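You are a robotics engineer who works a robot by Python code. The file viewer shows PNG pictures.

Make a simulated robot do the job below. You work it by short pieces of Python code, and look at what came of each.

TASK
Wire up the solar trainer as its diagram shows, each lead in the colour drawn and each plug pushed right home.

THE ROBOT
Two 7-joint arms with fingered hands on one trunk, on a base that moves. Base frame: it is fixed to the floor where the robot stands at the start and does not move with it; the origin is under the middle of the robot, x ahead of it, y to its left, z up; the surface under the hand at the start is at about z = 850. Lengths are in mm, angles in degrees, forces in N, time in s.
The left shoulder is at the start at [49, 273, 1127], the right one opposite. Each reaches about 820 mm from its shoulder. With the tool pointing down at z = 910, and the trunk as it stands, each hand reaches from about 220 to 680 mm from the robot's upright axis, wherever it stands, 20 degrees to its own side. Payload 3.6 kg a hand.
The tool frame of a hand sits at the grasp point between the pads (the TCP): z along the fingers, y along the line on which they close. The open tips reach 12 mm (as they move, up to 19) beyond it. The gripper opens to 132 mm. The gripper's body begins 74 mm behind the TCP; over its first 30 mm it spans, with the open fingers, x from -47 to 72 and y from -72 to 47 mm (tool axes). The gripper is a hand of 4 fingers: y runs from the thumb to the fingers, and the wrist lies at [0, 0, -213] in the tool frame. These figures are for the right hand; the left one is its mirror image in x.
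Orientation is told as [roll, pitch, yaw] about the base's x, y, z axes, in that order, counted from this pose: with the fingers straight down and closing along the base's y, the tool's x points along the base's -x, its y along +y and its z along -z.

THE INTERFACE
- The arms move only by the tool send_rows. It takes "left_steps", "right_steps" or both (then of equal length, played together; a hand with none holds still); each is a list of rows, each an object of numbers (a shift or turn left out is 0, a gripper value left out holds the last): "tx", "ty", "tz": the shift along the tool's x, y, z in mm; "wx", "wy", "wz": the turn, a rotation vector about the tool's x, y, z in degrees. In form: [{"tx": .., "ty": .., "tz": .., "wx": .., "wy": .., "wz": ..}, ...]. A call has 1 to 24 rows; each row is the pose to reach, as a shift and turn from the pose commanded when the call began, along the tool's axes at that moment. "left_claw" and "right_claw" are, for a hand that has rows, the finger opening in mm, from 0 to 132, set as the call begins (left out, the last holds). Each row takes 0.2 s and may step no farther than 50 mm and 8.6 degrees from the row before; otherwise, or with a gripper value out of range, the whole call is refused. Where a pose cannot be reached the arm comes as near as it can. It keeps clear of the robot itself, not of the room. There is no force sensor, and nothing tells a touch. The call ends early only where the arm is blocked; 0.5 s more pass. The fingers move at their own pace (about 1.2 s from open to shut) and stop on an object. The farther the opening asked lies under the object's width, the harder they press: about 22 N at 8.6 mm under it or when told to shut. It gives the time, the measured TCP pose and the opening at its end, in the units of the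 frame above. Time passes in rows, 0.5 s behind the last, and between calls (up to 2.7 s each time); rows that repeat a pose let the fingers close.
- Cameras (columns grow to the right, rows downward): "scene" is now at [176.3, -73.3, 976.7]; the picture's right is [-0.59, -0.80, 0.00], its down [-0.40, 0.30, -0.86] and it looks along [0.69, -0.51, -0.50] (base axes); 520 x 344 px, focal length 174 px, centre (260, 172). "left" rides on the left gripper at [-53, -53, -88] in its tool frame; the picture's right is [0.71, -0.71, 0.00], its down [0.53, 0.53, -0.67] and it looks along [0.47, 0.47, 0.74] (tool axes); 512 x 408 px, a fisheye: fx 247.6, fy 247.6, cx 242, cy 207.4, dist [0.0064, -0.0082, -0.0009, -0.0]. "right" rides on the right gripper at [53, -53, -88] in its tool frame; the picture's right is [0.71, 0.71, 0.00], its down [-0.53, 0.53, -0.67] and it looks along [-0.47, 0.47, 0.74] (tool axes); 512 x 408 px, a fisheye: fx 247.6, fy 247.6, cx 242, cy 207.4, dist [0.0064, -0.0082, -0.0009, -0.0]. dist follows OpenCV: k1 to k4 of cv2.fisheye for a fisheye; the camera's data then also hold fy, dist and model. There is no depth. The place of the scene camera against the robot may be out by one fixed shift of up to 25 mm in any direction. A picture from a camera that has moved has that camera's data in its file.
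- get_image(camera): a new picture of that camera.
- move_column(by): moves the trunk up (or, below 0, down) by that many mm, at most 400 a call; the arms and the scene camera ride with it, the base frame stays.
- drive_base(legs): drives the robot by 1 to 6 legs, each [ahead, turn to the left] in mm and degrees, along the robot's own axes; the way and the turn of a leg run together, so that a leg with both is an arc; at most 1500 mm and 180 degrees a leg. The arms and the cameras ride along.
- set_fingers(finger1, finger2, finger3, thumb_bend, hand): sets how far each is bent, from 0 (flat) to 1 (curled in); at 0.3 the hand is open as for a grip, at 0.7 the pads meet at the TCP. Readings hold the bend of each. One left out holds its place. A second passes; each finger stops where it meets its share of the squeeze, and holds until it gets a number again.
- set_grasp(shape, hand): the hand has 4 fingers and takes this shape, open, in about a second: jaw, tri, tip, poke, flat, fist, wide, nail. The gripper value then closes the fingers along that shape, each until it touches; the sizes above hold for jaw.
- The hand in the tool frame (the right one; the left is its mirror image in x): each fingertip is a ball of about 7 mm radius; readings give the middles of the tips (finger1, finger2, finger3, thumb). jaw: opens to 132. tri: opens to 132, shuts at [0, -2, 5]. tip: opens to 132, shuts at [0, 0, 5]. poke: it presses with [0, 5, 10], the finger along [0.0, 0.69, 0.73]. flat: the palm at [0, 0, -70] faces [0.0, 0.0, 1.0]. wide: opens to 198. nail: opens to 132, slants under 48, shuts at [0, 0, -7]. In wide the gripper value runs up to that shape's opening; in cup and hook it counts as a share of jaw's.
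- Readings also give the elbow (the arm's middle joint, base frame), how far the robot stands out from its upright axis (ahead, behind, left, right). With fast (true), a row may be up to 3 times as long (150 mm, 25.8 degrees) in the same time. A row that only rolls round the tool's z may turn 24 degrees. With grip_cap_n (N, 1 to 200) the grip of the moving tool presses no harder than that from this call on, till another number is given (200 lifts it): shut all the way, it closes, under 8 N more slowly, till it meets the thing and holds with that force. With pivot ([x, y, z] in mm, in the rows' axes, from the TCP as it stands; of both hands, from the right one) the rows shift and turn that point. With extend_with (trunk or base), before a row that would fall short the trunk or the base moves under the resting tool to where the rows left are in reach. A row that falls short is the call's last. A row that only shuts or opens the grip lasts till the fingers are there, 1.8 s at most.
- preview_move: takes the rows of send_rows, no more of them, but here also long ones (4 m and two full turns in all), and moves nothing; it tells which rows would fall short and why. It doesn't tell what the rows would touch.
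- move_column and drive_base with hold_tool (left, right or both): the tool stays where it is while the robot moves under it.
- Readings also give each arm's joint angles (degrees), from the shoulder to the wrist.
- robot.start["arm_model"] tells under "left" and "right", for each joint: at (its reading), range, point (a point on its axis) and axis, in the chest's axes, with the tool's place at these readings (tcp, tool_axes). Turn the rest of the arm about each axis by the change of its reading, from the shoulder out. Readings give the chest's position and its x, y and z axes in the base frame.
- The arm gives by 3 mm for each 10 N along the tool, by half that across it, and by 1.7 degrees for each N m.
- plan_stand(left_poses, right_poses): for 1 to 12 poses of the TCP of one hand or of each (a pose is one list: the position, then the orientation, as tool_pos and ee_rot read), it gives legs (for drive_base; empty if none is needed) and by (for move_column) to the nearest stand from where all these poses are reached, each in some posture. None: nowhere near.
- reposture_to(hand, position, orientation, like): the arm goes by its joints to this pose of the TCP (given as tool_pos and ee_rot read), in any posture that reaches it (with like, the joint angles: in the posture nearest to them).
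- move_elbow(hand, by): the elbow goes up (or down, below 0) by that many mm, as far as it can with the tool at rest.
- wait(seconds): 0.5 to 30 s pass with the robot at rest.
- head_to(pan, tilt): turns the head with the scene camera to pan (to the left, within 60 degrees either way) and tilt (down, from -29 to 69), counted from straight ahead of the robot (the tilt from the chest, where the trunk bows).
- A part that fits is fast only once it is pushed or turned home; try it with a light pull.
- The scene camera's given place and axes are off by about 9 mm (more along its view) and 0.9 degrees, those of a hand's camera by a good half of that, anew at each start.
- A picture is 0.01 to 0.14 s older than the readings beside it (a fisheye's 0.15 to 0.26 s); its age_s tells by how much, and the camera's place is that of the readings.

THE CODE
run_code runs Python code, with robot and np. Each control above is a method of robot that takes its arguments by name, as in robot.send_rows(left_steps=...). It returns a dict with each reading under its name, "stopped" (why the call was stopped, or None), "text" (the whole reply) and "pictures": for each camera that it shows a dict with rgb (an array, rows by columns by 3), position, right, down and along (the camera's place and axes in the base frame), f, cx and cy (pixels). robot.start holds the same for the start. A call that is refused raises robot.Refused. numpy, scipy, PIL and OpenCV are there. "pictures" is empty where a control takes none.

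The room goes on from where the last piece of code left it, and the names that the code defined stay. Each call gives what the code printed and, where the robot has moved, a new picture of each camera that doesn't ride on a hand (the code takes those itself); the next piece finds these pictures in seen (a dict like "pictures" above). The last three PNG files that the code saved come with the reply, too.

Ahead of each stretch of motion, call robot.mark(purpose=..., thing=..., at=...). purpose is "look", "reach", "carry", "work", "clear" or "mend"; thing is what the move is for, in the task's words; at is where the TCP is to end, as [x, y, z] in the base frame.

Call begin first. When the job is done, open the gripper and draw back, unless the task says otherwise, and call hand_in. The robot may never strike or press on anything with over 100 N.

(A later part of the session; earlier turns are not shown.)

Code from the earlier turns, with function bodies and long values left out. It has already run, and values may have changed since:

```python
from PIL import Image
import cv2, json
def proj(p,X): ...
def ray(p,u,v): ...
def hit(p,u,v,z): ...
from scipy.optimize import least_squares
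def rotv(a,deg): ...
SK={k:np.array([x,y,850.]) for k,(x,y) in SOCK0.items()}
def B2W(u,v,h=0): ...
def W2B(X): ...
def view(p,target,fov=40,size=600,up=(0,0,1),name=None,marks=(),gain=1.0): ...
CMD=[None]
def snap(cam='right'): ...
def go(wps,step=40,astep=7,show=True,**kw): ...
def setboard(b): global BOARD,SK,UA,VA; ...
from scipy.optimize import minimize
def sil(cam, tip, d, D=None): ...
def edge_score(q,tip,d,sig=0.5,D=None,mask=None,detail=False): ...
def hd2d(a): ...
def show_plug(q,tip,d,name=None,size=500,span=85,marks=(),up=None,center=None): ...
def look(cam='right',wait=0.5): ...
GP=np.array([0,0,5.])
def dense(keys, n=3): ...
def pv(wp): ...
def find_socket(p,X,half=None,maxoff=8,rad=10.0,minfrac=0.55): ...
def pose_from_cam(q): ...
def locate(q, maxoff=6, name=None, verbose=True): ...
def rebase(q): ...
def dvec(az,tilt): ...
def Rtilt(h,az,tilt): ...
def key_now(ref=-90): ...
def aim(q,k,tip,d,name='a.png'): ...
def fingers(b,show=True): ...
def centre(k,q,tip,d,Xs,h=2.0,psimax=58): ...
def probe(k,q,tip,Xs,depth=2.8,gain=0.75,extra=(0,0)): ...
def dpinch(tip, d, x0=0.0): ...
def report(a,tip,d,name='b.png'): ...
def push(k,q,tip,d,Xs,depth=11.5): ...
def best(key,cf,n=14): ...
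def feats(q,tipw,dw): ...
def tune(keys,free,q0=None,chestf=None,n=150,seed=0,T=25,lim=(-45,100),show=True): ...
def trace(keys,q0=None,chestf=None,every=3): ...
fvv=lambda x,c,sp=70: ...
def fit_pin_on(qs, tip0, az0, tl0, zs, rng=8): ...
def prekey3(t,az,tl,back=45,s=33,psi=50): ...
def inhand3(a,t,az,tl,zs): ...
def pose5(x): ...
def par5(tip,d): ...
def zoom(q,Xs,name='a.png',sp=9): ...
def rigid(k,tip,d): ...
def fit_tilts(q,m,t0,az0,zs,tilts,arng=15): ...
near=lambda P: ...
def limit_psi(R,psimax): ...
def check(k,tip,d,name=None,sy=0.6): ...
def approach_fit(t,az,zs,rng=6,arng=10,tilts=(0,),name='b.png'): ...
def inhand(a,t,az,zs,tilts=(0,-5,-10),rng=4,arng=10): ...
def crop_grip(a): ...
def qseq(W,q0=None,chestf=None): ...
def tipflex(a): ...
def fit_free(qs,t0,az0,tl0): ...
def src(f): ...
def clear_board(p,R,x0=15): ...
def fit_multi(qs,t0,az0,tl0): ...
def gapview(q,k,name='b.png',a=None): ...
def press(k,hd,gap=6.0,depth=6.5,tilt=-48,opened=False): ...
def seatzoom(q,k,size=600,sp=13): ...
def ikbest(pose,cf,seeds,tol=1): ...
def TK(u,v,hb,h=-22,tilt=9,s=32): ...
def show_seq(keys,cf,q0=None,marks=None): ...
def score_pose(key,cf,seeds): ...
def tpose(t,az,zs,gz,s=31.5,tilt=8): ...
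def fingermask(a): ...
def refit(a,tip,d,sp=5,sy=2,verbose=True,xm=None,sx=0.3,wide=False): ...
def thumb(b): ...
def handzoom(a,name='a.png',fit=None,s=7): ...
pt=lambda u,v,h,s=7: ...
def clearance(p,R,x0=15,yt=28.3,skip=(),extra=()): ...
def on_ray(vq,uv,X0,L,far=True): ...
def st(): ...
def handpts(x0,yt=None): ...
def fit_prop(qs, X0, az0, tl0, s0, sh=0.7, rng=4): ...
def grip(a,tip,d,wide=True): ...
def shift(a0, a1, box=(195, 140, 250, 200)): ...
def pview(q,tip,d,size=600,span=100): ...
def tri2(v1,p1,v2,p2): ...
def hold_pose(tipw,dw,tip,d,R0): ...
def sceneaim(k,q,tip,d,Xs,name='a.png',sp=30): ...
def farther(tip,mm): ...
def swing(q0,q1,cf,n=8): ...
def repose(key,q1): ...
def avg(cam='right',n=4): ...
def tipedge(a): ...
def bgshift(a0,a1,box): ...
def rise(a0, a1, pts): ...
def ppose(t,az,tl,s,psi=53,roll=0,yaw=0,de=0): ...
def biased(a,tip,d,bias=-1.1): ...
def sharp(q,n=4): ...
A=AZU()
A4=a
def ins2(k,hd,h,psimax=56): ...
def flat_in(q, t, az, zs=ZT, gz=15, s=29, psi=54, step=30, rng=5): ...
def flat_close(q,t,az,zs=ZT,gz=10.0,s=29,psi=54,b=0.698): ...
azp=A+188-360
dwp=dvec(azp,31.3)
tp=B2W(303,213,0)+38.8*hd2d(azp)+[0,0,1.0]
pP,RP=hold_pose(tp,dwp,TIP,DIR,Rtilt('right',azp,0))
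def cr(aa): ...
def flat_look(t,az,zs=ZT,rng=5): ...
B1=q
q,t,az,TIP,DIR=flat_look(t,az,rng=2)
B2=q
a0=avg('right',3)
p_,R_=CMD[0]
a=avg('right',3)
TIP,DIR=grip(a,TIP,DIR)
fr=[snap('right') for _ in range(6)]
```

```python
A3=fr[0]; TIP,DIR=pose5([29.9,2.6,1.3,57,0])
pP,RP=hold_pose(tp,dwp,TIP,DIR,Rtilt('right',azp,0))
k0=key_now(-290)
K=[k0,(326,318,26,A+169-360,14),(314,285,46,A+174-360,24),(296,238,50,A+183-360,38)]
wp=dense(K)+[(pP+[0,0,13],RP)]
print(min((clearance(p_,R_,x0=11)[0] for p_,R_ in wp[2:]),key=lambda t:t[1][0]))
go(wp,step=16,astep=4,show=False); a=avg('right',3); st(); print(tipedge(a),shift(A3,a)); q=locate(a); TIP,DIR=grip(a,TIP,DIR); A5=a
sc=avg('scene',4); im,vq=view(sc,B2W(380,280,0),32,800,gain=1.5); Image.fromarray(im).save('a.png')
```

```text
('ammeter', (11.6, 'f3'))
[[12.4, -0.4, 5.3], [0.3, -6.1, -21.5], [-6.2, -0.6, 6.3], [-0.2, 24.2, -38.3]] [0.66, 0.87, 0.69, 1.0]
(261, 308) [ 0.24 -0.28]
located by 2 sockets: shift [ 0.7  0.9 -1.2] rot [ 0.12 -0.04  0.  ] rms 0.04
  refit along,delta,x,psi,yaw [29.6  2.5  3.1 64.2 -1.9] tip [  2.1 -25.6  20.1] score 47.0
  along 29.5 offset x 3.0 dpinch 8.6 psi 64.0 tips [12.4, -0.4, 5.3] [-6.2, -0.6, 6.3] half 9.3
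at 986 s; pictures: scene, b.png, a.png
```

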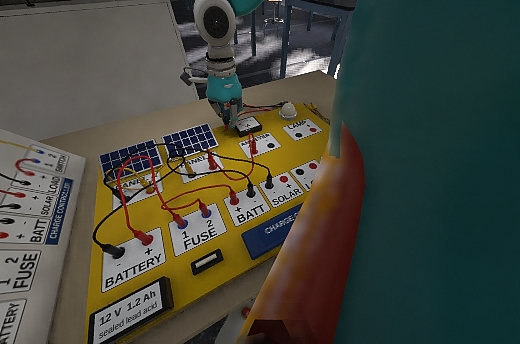

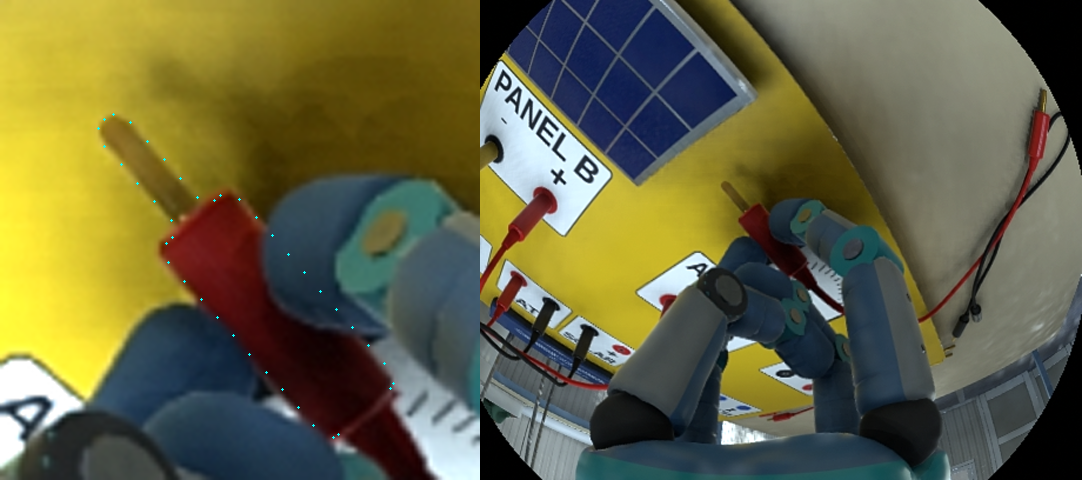

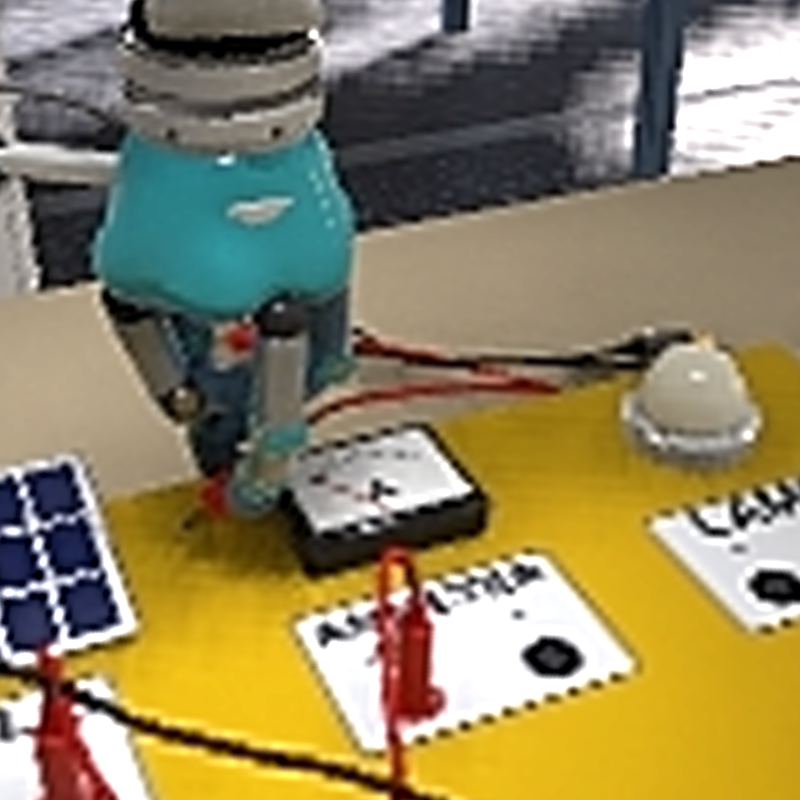

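```python
rebase(q); pos,R=pose_from_cam(q); pin_=TIP-29.6*DIR
tgt=tp-29.6*dwp; print('pinch now',W2B(pos+R@pin_).round(1),'target',W2B(tgt).round(1))
go([(tgt-R@pin_+[0,0,0.3],R)],step=5,show=False); a=snap('right'); q=locate(a); print(tipedge(a)); T1,D1=grip(a,TIP,DIR); pos,R=pose_from_cam(q); print('tip',W2B(pos+R@T1).round(1),'slope',np.degrees(np.arcsin(-(R@D1)[2])).round(1),'pinch',W2B(pos+R@(T1-29.6*D1)).round(1))
Image.fromarray(np.hstack([cr(A5),cr(a)])).save('a.png')
```

```text
pinch now [287.7 213.7  28. ] target [289.6 211.1  16.4]
located by 2 sockets: shift [ 0.7  1.  -0.3] rot [ 0.05 -0.05  0.01] rms 0.06
(247, 318)
  refit along,delta,x,psi,yaw [28.9  5.3 -1.  63.3  0.2] tip [ -0.9 -23.4  22.7] score 38.3
  along 28.9 offset x -1.0 dpinch 3.4 psi 63.0 tips [9.9, -0.2, 5.6] [-11.8, 0.4, 7.1] half 10.85
tip [264.8 204.3   3.2] slope 24.9 pinch [291.4 207.8  15.7]
at 987 s; pictures: scene, b.png, a.png
```

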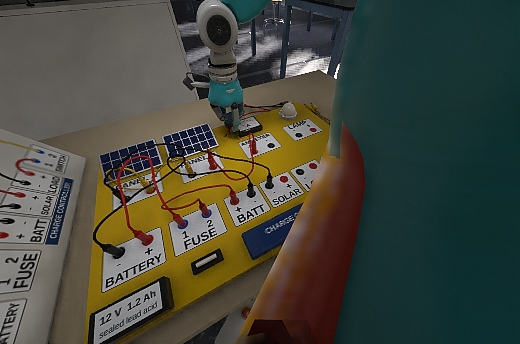

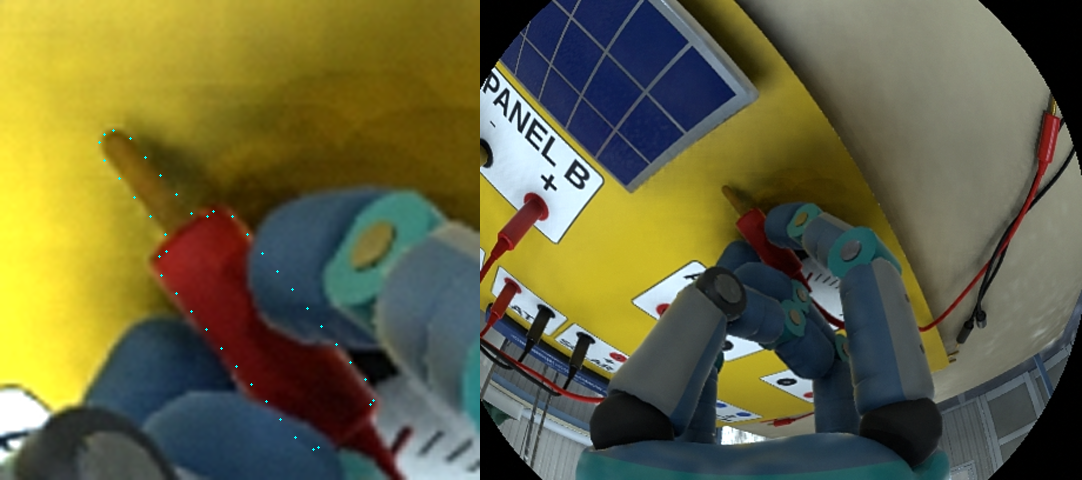

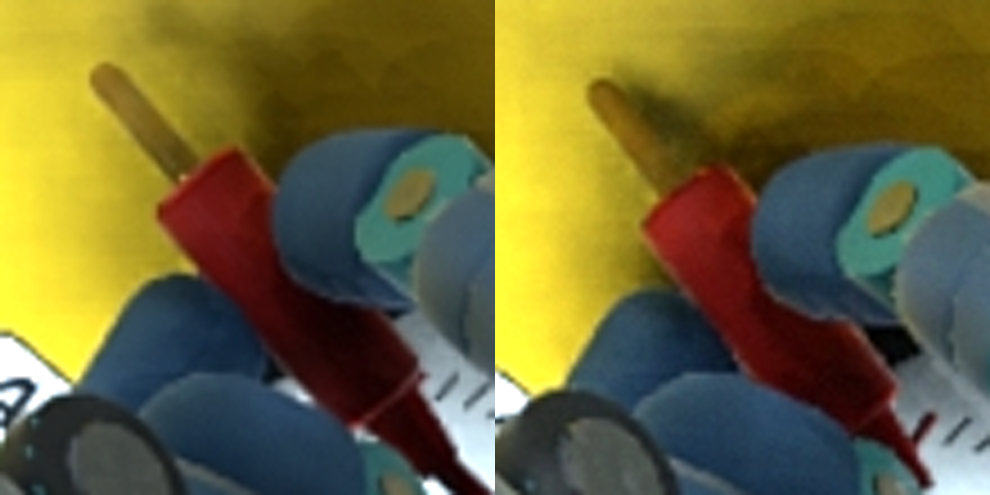

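```python
t0_=pos+R@T1; A6=a
robot.mark(purpose="reach",thing="red plug, deeper pinch",at=list((CMD[0][0]-[0,0,3]).round()))
fingers(0.652); a=avg('right',4); q=locate(a); sc=avg('scene',6)
t,az,tl=fit_pin_on([(q,fingermask(a),1.0)],t0_,azp,28,BOARD[2],rng=4); pos,R=pose_from_cam(q)
T1,D1=R.T@(t-pos),R.T@dvec(az,tl); print(par5(T1,D1).round(1)); report(a,T1,D1)
show_plug(sc,t,dvec(az,tl),'a.png',size=500,span=110)
```

```text
tips [15.4, 0.2, 6.1] [-15.1, -0.1, 5.3]
located by 3 sockets: shift [-0.1  1.2 -0. ] rot [ 0.04 -0.05 -0.03] rms 0.11
  tip [272.6 196.5   1. ] heading -147.7 tilt 31.2 score 31.8
[ 27.5   4.9   0.7  54.5 -20.8]
  along 27.3 offset x 0.6 dpinch 6.2 psi 55.0 tips [15.4, 0.2, 6.1] [-15.1, -0.1, 5.3] half 15.25
at 988 s; pictures: scene, b.png, a.png
```

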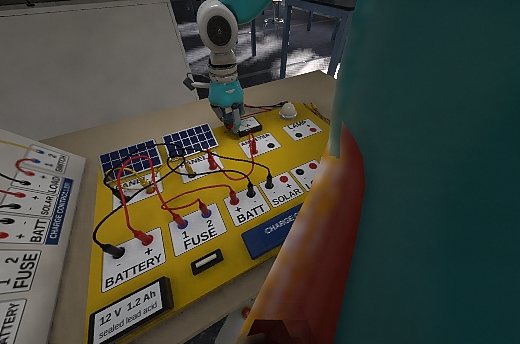

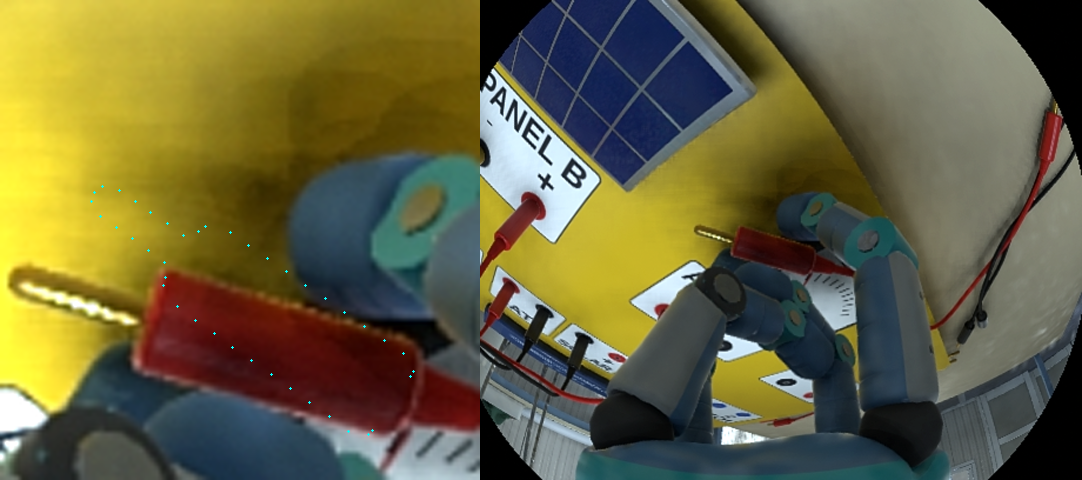

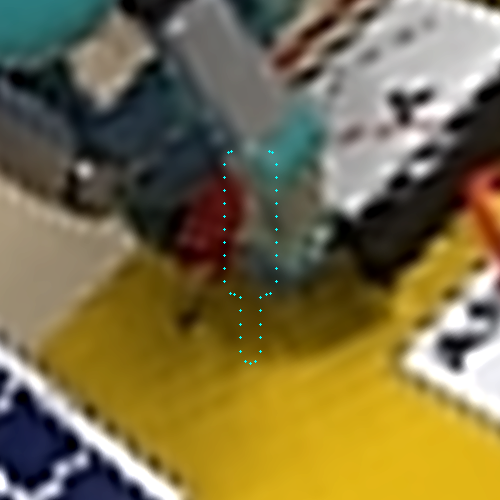

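```python
im,vq=view(sc,B2W(290,210,15),14,800,gain=1.8); Image.fromarray(im).save('a.png')
# pin tip and rear of the body in the hand picture
pt_=np.array([180+12/4,125+281/4]); pr_=np.array([180+412/4,125+390/4]); pf_=np.array([180+152/4,125+320/4])
rs=[ray(q,*p) for p in (pt_,pf_,pr_)]; rs=[r/np.linalg.norm(r) for r in rs]
def res(x):
    P_=[q['position']+r*x_ for r,x_ in zip(rs,x)]; return np.r_[np.linalg.norm(P_[0]-P_[2])-46.4,P_[1]-(P_[0]+(P_[2]-P_[0])*16/46.4)]
for s0 in ([90,95,100],[100,95,90],[105,100,100]):
    r=least_squares(res,s0); print(r.x.round(1),[W2B(q['position']+r_*x_).round(1) for r_,x_ in zip(rs,r.x)],r.cost)
print(W2B(q['position']).round(1),W2B(pos+R@GP).round(1))
im,vq2=view(q,B2W(290,210,15),50,800,gain=1.8); Image.fromarray(im).save('b.png')
```

```text
[109.5 108.6 113.2] [array([266.1, 194.6,  25.3]), array([278.9, 204.2,  26.6]), array([303.1, 222.4,  28.8])] 0.002290919997800412
[109.5 108.6 113.2] [array([266.1, 194.6,  25.3]), array([278.9, 204.2,  26.6]), array([303.1, 222.4,  28.8])] 0.0022909199978039764
[109.5 108.6 113.2] [array([266.1, 194.6,  25.3]), array([278.9, 204.2,  26.6]), array([303.1, 222.4,  28.8])] 0.002290919997801321
[230.7 255.3 109.3] [289.9 208.1  19.3]
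at 988 s; pictures: a.png, b.png
```

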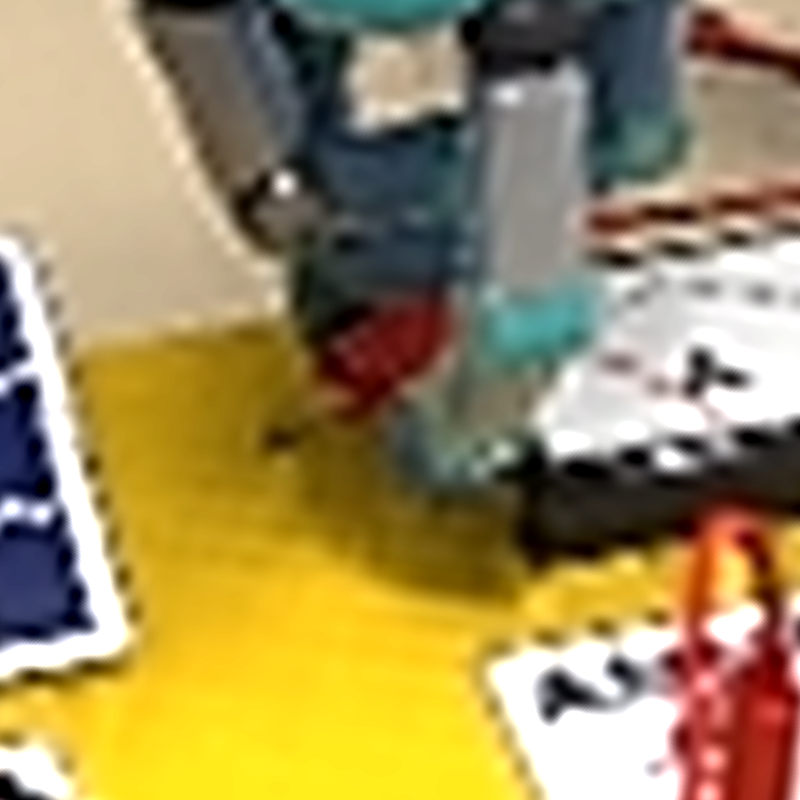

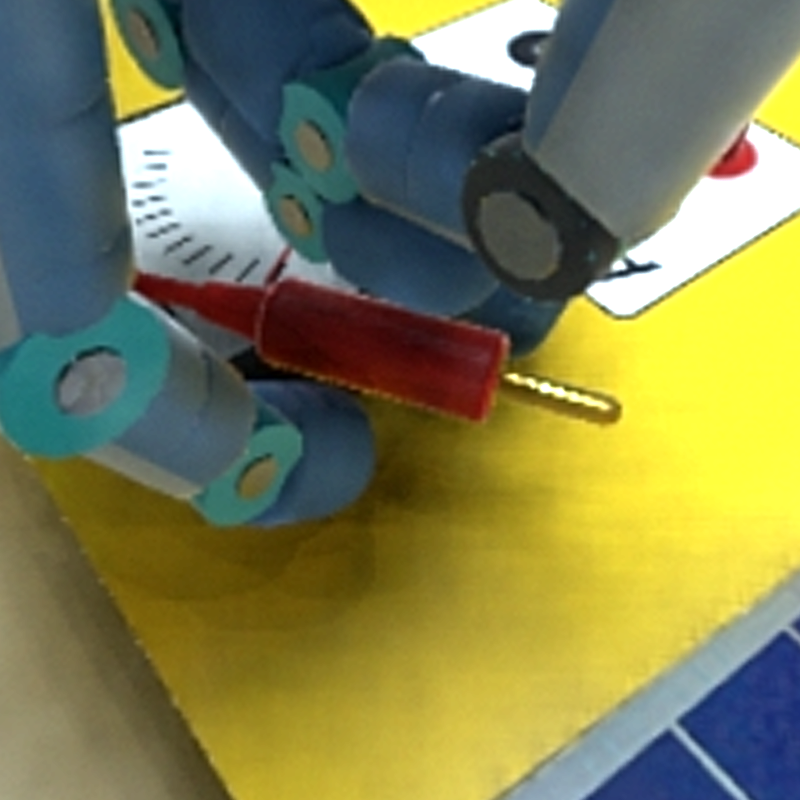

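```python
t,az,tl=fit_free([(q,fingermask(a),1.0),(sc,None,0.3)],B2W(266.1,194.6,25.3),A+217,4)
t1_,az1_,tl1_=fit_free([(q,fingermask(a),1.0)],B2W(266.1,194.6,25.3),A+217,4)
show_plug(sc,t,dvec(az,tl),'a.png',size=600,span=110); show_plug(q,t,dvec(az,tl),'b.png',size=600,span=90)
d_=dvec(az,tl)
for nm,x in (('f1',17.4),('f3',-17.1)):
    c=pos+R@np.array([x,0,4.0]); v=c-t; print(nm,W2B(c).round(1),'s',round(-v@d_,1),'dist',np.linalg.norm(v-(v@d_)*d_).round(1))
im,vq=view(sc,B2W(400,270,0),30,900,gain=1.6); Image.fromarray(im).save('c.png')
```

```text
two-view: tip [266.3 193.   22.7] heading 217.7 tilt 5.5 axis over table at s=32 55.6 score 77.5
  two-view: tip [265.8 194.5  23.2] heading 218.4 tilt 8.6 axis over table at s=32 57.9 score 60.7
f1 [287.6 225.3  20.3] s 36.2 dist 13.9
f3 [292.3 191.1  20.3] s 19.1 dist 17.9
at 988 s; pictures: a.png, b.png, c.png
```

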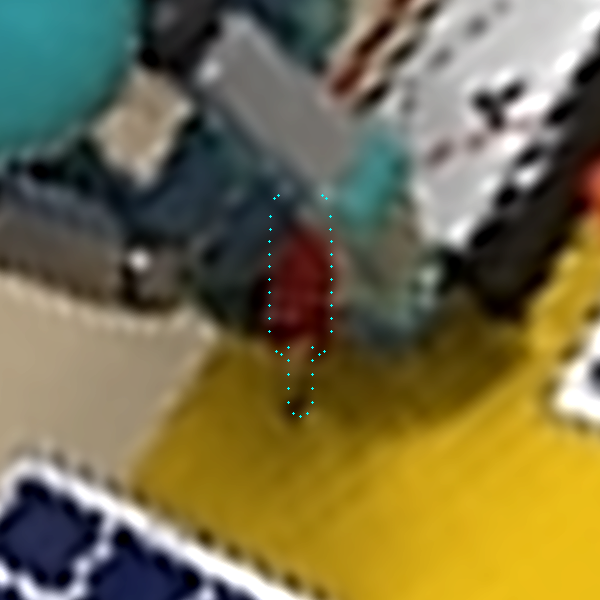

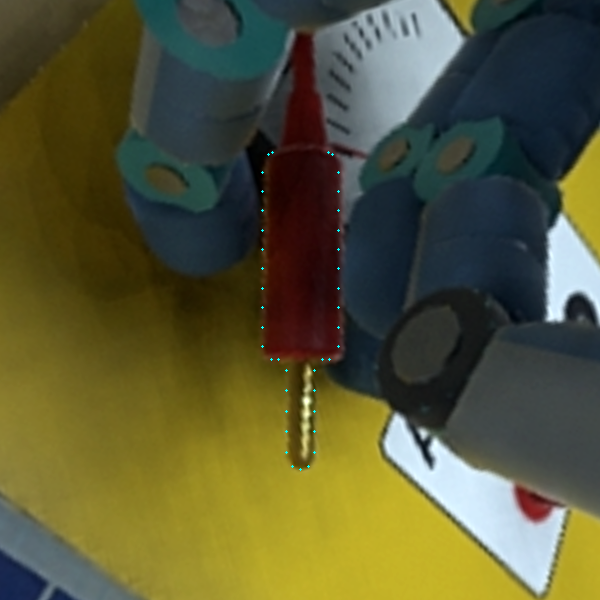

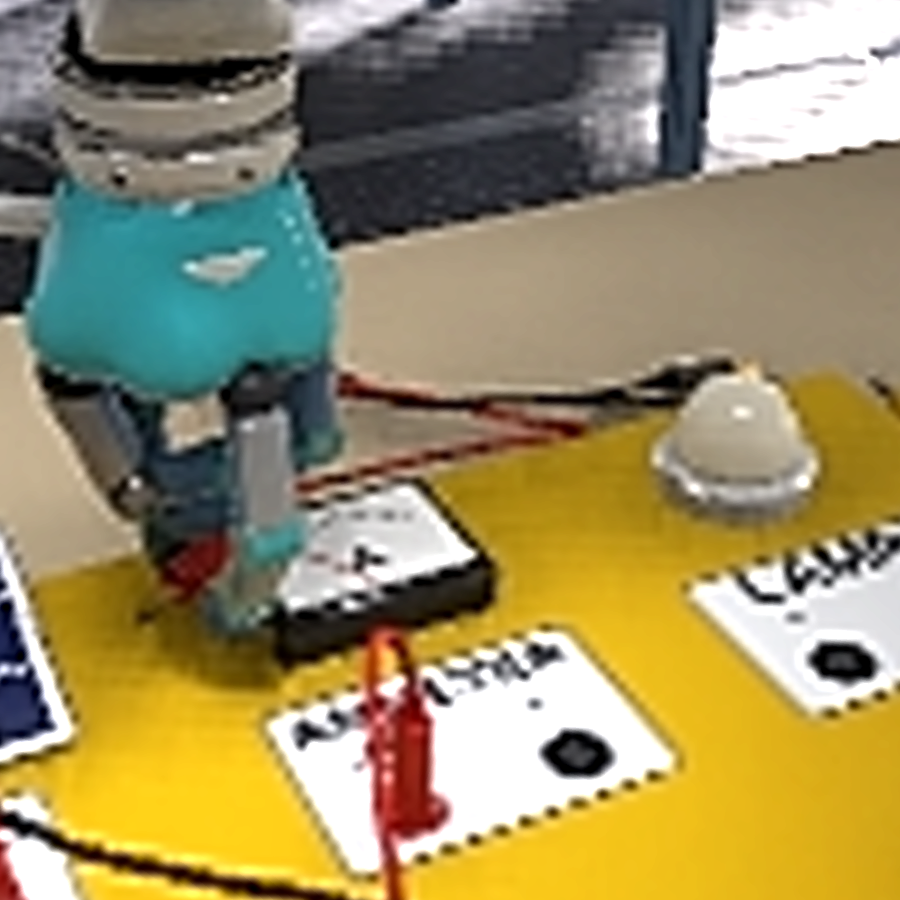

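```python
t,az,tl=(t+t1_)/2,(az+az1_)/2,6.5
rebase(q); p_,R_=ppose(t,az,tl,29,psi=54); print(clearance(p_,R_,x0=17))
go([(p_,R_)],step=6,astep=6,show=False); a=avg('right',4); q=locate(a); sc=avg('scene',6)
t,az,tl=fit_free([(q,fingermask(a),1.0),(sc,None,0.3)],t,az,tl); pos,R=pose_from_cam(q)
T1,D1=R.T@(t-pos),R.T@dvec(az,tl); print(par5(T1,D1).round(1)); report(a,T1,D1)
show_plug(sc,t,dvec(az,tl),'a.png',size=500,span=110)
```

```text
[('ammeter', (1.4, 'f3')), ('board', (18.8, 'f1')), ('panel', (29.1, 'f1'))]
located by 5 sockets: shift [-0.4  0.7  0.5] rot [-0.02 -0.03  0.02] rms 0.07
  two-view: tip [266.1 194.   23.8] heading 215.4 tilt 5.7 axis over table at s=32 56.9 score 77.5
[27.5 -0.1 -1.7 54.8  2.7]
  along 27.5 offset x -1.7 dpinch -3.1 psi 55.0 tips [15.4, 0.2, 6.1] [-15.1, -0.1, 5.3] half 15.25
at 990 s; pictures: scene, b.png, a.png
```

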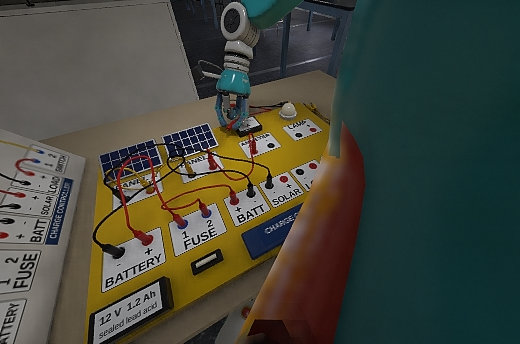

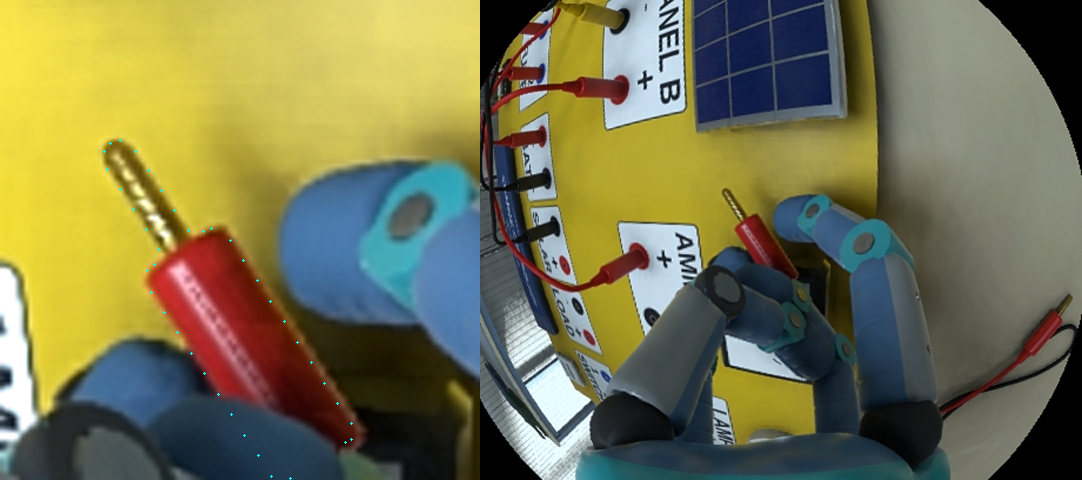

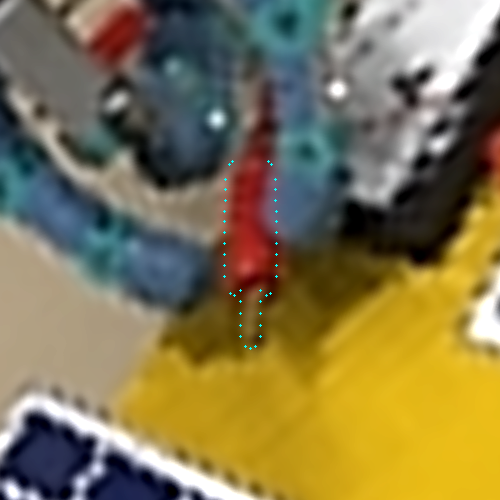

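```python
fingers(0.683); a=avg('right',3); print(tipedge(a)); TIP,DIR=grip(a,T1,D1); A7=a
```

```text
tips [10.0, -0.1, 5.1] [-10.3, 0.1, 6.2]
(248, 319)
  refit along,delta,x,psi,yaw [27.8  2.7  0.1 55.1  6. ] tip [  3.  -21.2  23. ] score 51.0
  along 27.9 offset x 0.1 dpinch 2.9 psi 55.0 tips [10.0, -0.1, 5.1] [-10.3, 0.1, 6.2] half 10.15
at 991 s; pictures: scene, b.png
```

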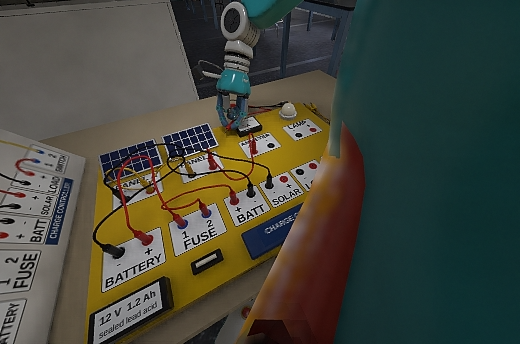

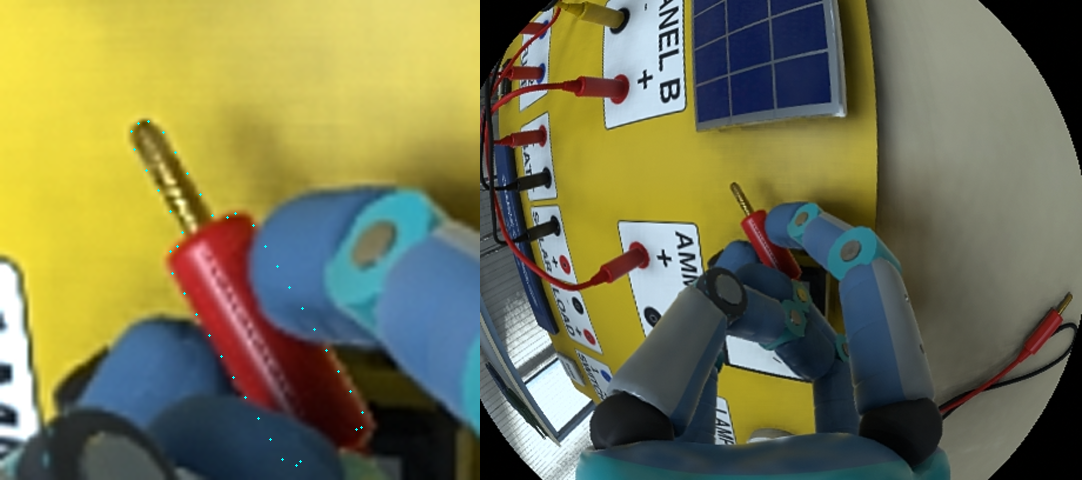

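```python
q=locate(a,verbose=False); rebase(q); pos,R=CMD[0]; e_=R@np.array([0,np.cos(np.radians(55)),np.sin(np.radians(55))]); dw=R@DIR
fingers(0.66)
p_=pos+3.2*e_+1.3*dw-1.5*R[:,0]; R_=rotv(-e_,0)@R; print(clearance(p_,R_,x0=15))
go([(p_,R_)],step=4,show=False); a=avg('right',3); q=locate(a); sc=avg('scene',6)
t,az,tl=fit_free([(q,fingermask(a),1.0),(sc,None,0.3)],t,az,tl); pos,R=pose_from_cam(q); T1,D1=R.T@(t-pos),R.T@dvec(az,tl); print(par5(T1,D1).round(1),dpinch(T1,D1)); A8=a
fingers(0.683); a=avg('right',3); print(tipedge(a)); TIP,DIR=grip(a,T1,D1)
Image.fromarray(np.hstack([cr(A7),cr(A8),cr(a)])).save('a.png')
```

```text
tips [12.8, 0.0, 4.8] [-14.3, -0.5, 4.4]
[('ammeter', (1.0, 'f3')), ('board', (16.1, 'f1')), ('panel', (29.1, 'f1'))]
located by 5 sockets: shift [0.9 0.5 0.3] rot [ 0.02 -0.02  0.03] rms 0.05
  two-view: tip [266.4 195.8  23.6] heading 215.1 tilt 6.2 axis over table at s=32 56.9 score 75.2
[25.6 -2.9  1.2 54.4  3. ] -0.6049140417796093
  tips [9.7, 0.3, 5.7] [-11.5, 0.7, 4.7]
(249, 321)
  refit along,delta,x,psi,yaw [27.   0.9 -1.  58.5  2.4] tip [  0.1 -22.5  19.8] score 53.4
  along 26.9 offset x -1.0 dpinch -1.0 psi 59.0 tips [9.7, 0.3, 5.7] [-11.5, 0.7, 4.7] half 10.6
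at 994 s; pictures: scene, b.png, a.png
```

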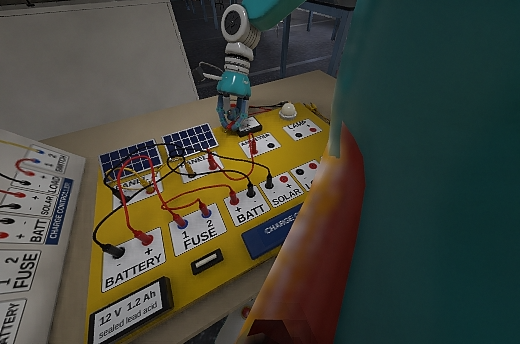

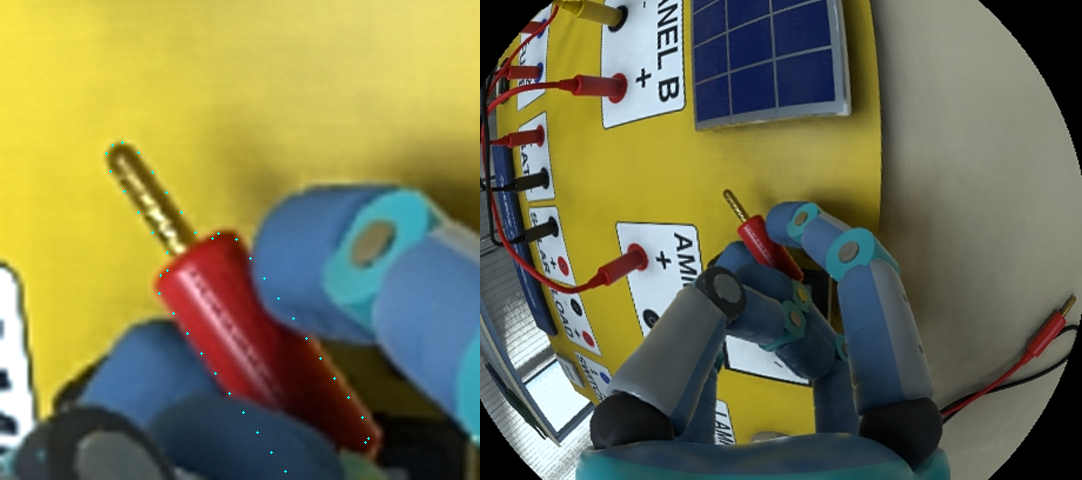

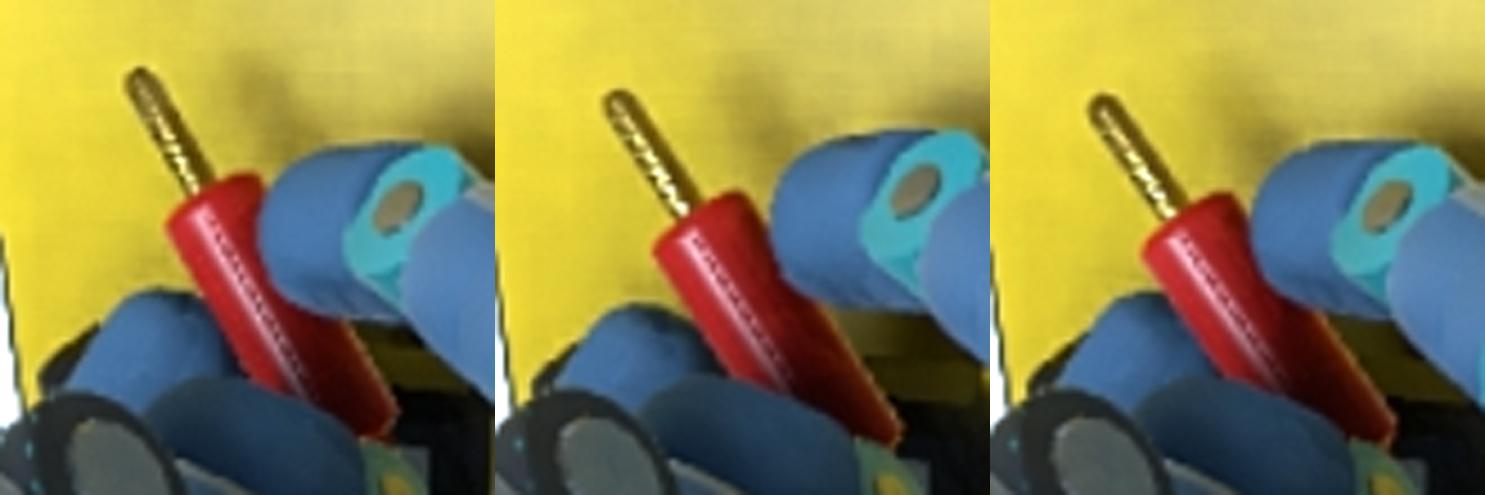

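```python
A7=a; q=locate(a,verbose=False); rebase(q); k0=key_now(-260); print(np.round(k0))
k='AM-'; hd=A+6
robot.mark(purpose="carry",thing="red plug to AM-",at=list(ins2(k,hd,0)[0].round()))
go(dense([k0,(k0[0]+1,k0[1],k0[2]+18,k0[3]+1,k0[4]+3),(305,205,68,k0[3]+12,34)]),step=14,astep=4,show=False); a=avg('right',2); print(tipedge(a),shift(A7,a)); T1,D1=grip(a,TIP,DIR); A8=a
```

```text
[ 288.  209.   23. -247.   16.]
(237, 314) [0.01 0.61]
  refit along,delta,x,psi,yaw [25.9 -1.  -0.8 61.5  1.8] tip [  0.  -23.3  16.5] score 59.1
  along 25.9 offset x -0.8 dpinch -2.4 psi 61.0 tips [9.7, 0.3, 5.7] [-11.5, 0.7, 4.7] half 10.6
at 996 s; pictures: scene, b.png
```

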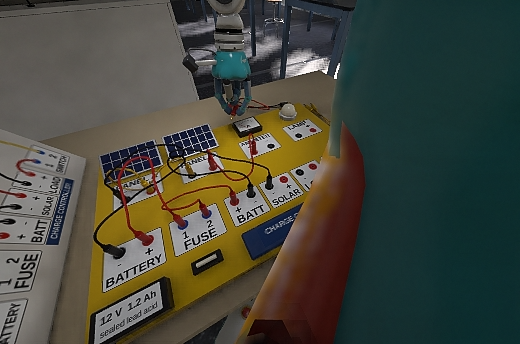

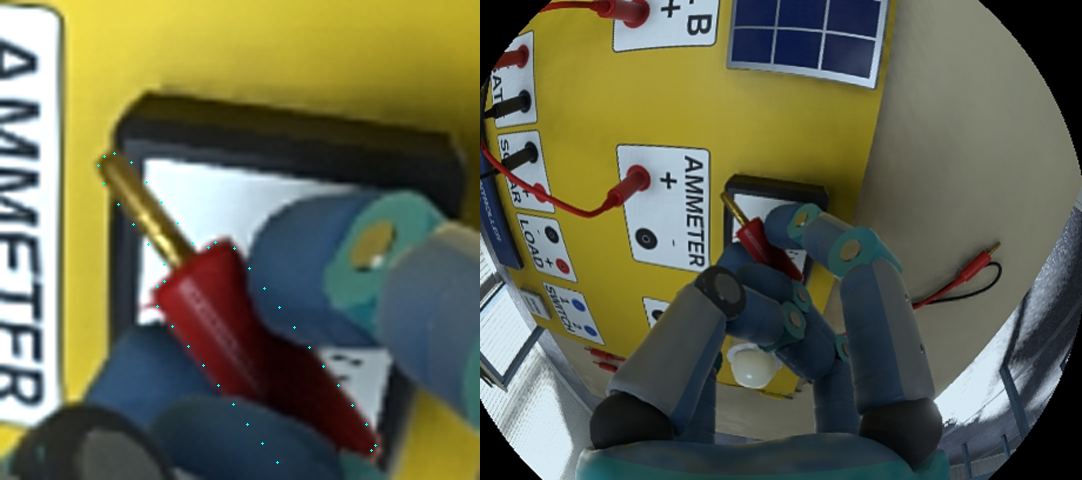

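```python
TIP,DIR=T1,D1; k0=key_now(-240)
K=[k0,(335,195,82,A+268-360,54),(355,170,88,A+318-360,73),(363,132,75,A+355-360,92),(363,112,54,hd,99)]
wp=dense(K)+[ins2(k,hd,14)]
print(min((clearance(p_,R_,x0=11)[0] for p_,R_ in wp),key=lambda t:t[1][0]))
if pv(wp):
    go(wp,step=20,astep=5.5); a=look(); st(); print(tipedge(a),shift(A8,a)); q=locate(sharp(a)); T1,D1=grip(a,TIP,DIR,wide=False); Xs=aim(q,k,T1,D1,'a.png'); sceneaim(k,q,T1,D1,Xs,'c.png',sp=45)
```

```text
('board', (24.2, 'camera'))
  preview 24 rows: every row is in reach
t 1003.5 stop None pos [308.8, -363.8, 891.5] [56.1, -1.9, -8.6] q [-17.3, 73.5, -31.6, 96.3, -29.2, 37.8, 58.1] elb [97.0, -622.9, 1219.7] chest [-63.1, -67.2, 1322.2] [-67.5, -67.4, 17.8]
  meas-cmd [-0.3 -3.3 -1.5] [ 0.1 -0.2  0.1]
[[9.7, 0.3, 5.7], [-0.4, -5.6, -22.5], [-11.5, 0.7, 4.7], [-0.4, 23.9, -37.7]] [0.68, 0.87, 0.67, 1.0]
(234, 311) [1.1  1.46]
located by 2 sockets: shift [-0.1 -0.7 -1.2] rot [ 0.03 -0.04  0.03] rms 0.03
  refit along,delta,x,psi,yaw [25.9 -1.3 -0.8 60.5  1.9] tip [  0.1 -23.2  16.6] score 59.0
  along 25.8 offset x -0.8 dpinch -2.8 psi 61.0 tips [9.7, 0.3, 5.7] [-11.5, 0.7, 4.7] half 10.6
pin - hole [-1.1  -0.89 12.39] lean [-0.9 -4.4]
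px per mm 7.8 right is [-0.73 -0.69  0.  ]
at 1004 s; pictures: scene, b.png, a.png, c.png
```

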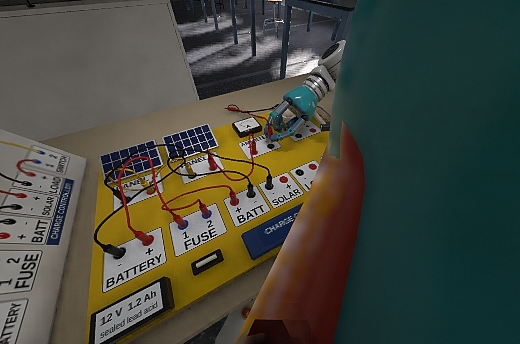

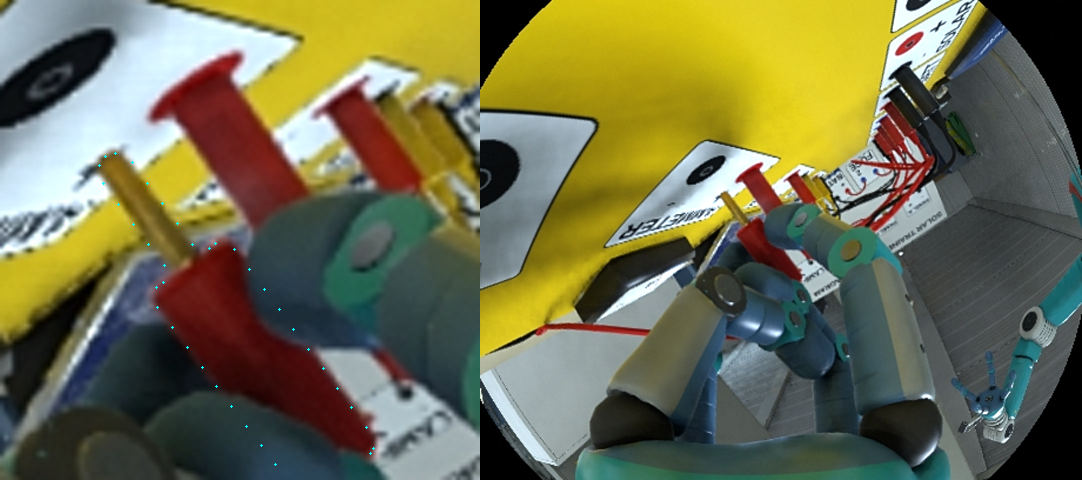

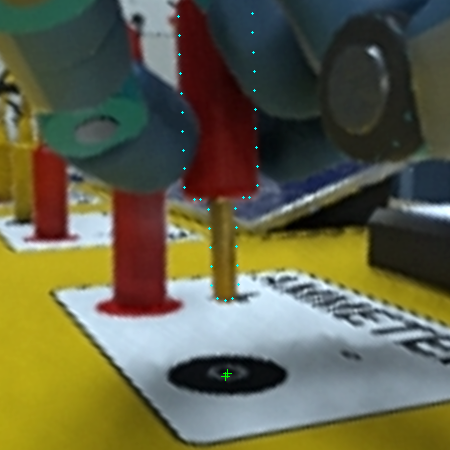

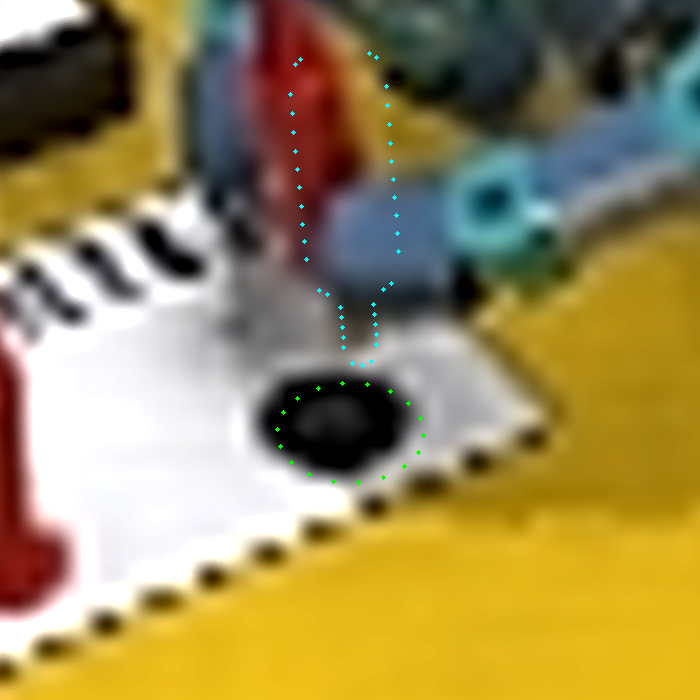

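```python
def twoview(q,k,tip,d,Xs,name='c.png',sp=32,w=0.5):
    # the held plug from the hand and the scene camera; the scene camera is first shifted onto this socket
    sc=avg('scene',8); f=find_socket(sc,SK[k],maxoff=6)
    if f is not None:
        dl=Xs-hit(sc,*f[0],BOARD[2]); sc=dict(sc); sc['position']=sc['position']+dl; print('  scene shifted',dl.round(1))
    sc={k_:v for k_,v in sc.items() if not isinstance(k_,tuple)}
    pos,R=pose_from_cam(q); m=fingermask(q); mu=par5(tip,d); sg=np.array([1.5,2.5,0.8,7,3]); s_=np.array([.6,.6,.3,2,1.5])
    def cost(y,sig):
        x=mu+y*s_; t_,d_=pose5(x); return -edge_score(q,pos+R@t_,R@d_,sig,None,m)-w*edge_score(sc,pos+R@t_,R@d_,sig*0.7,None,None)+0.35*np.sum(((x-mu)/sg)**2)
    rs=[]
    for y0 in ([0,0,0,0,0],[0,0,0,3,0],[0,0,0,-3,0],[0,2,0,0,0],[0,-2,0,0,0]):
        y=np.array(y0,float)
        for sig in (1.0,0.4): r=minimize(cost,y,args=(sig,),method='Nelder-Mead',options=dict(initial_simplex=y+np.vstack([0*y,np.eye(5)*0.9]),xatol=.03,fatol=.004,maxfev=400)); y=r.x
        rs.append((r.fun,y))
    f_,y=min(rs,key=lambda t:t[0]); t_,d_=pose5(mu+y*s_); print('  two views',(mu+y*s_).round(1),'pin-hole',(pos+R@t_-Xs).round(1),'lean',np.degrees((R@d_)[:2]).round(1))
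    im,vq=view(sc,Xs+[0,0,18],2*np.degrees(np.arctan(sp/np.linalg.norm(Xs-sc['position']))),700,gain=1.5)
    for (tt,dd),col in (((tip,d),(0,255,255)),((t_,d_),(255,255,0))):
        for u,v in proj(vq,sil(sc['position'],pos+R@tt,R@dd)[0]): cv2.circle(im,(int(round(u)),int(round(v))),2,col,-1)
    for th in np.radians(np.arange(0,360,20)):
        u,v=proj(vq,Xs+9.4*np.array([np.cos(th),np.sin(th),0])); cv2.circle(im,(int(round(u)),int(round(v))),2,(0,255,0),-1)
    Image.fromarray(im).save(name); return t_,d_
T2,D2=twoview(q,k,T1,D1,Xs)
```

```text
scene shifted [-3.   0.1  0. ]
  two views [25.6 -0.8 -0.9 66.2  4.9] pin-hole [-2.6 -2.7 13.1] lean [-4.7 -9.5]
at 1004 s; pictures: c.png
```

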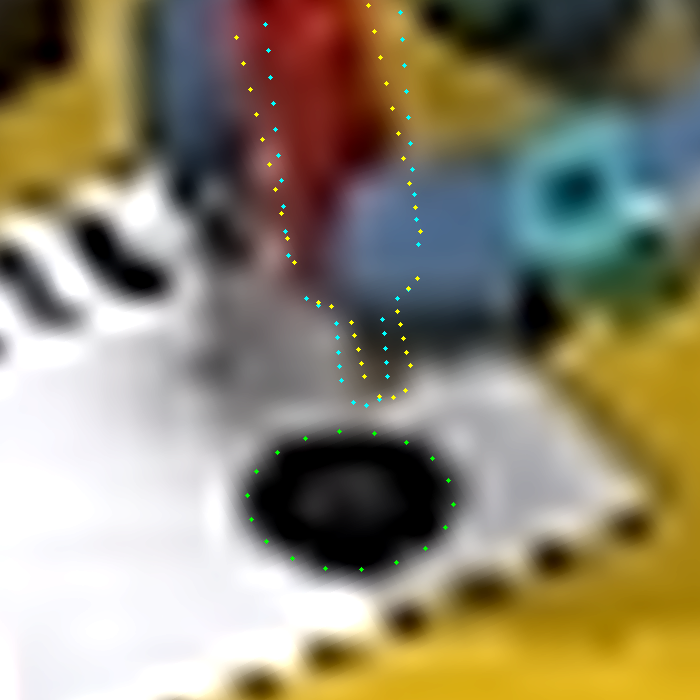

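```python
TIP=(T1+T2)/2; DIR=D2*0.7+D1*0.3; DIR/=np.linalg.norm(DIR)
centre(k,q,TIP,DIR,Xs,2.8,psimax=57)
a=look(); q=locate(sharp(a)); Xs=aim(q,k,TIP,DIR,'b.png'); T2,D2=twoview(q,k,TIP,DIR,Xs,'a.png')
```

```text
located by 3 sockets: shift [-0.4  0.3 -0.9] rot [-0.   -0.01  0.07] rms 0.06
pin - hole [ 0.24 -0.03  2.49] lean [-1.1 -7.3]
  scene shifted [-2.8 -0.2  0. ]
  two views [26.2  0.7 -1.6 60.9  0.8] pin-hole [2.6 2.5 1.8] lean [ 2.6 -4.3]
at 1006 s; pictures: scene, b.png, a.png
```

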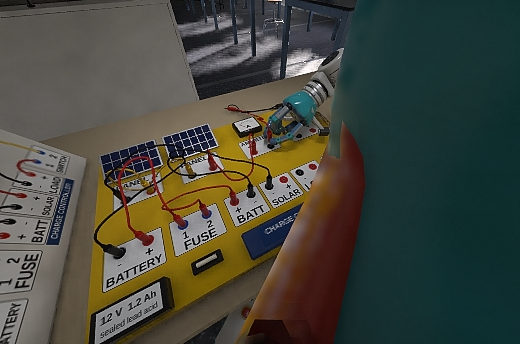

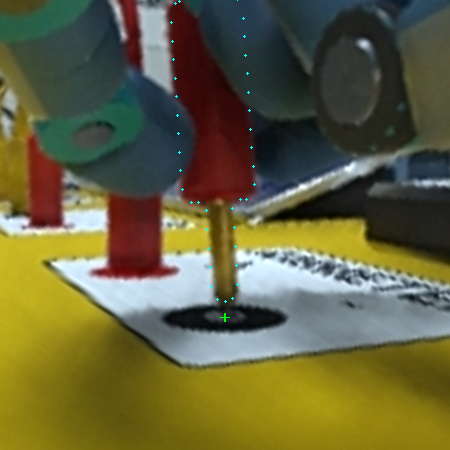

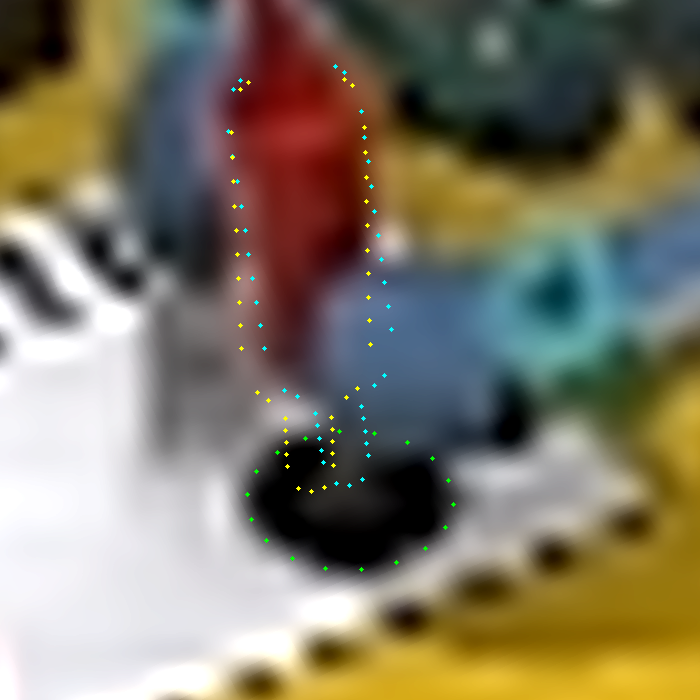

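```python
TIP=farther(TIP,0.5); d=DIR; a,q2=probe(k,q,TIP,Xs,depth=3,gain=0.7)
```

```text
located by 3 sockets: shift [-0.1 -0.6 -1.2] rot [ 0.02 -0.01  0.07] rms 0.06
  pin - hole if rigid [ 0.2  0.1 -2.9] tips [9.7, 0.3, 5.7] [-11.5, 0.7, 4.7]
at 1007 s; pictures: scene, b.png
```

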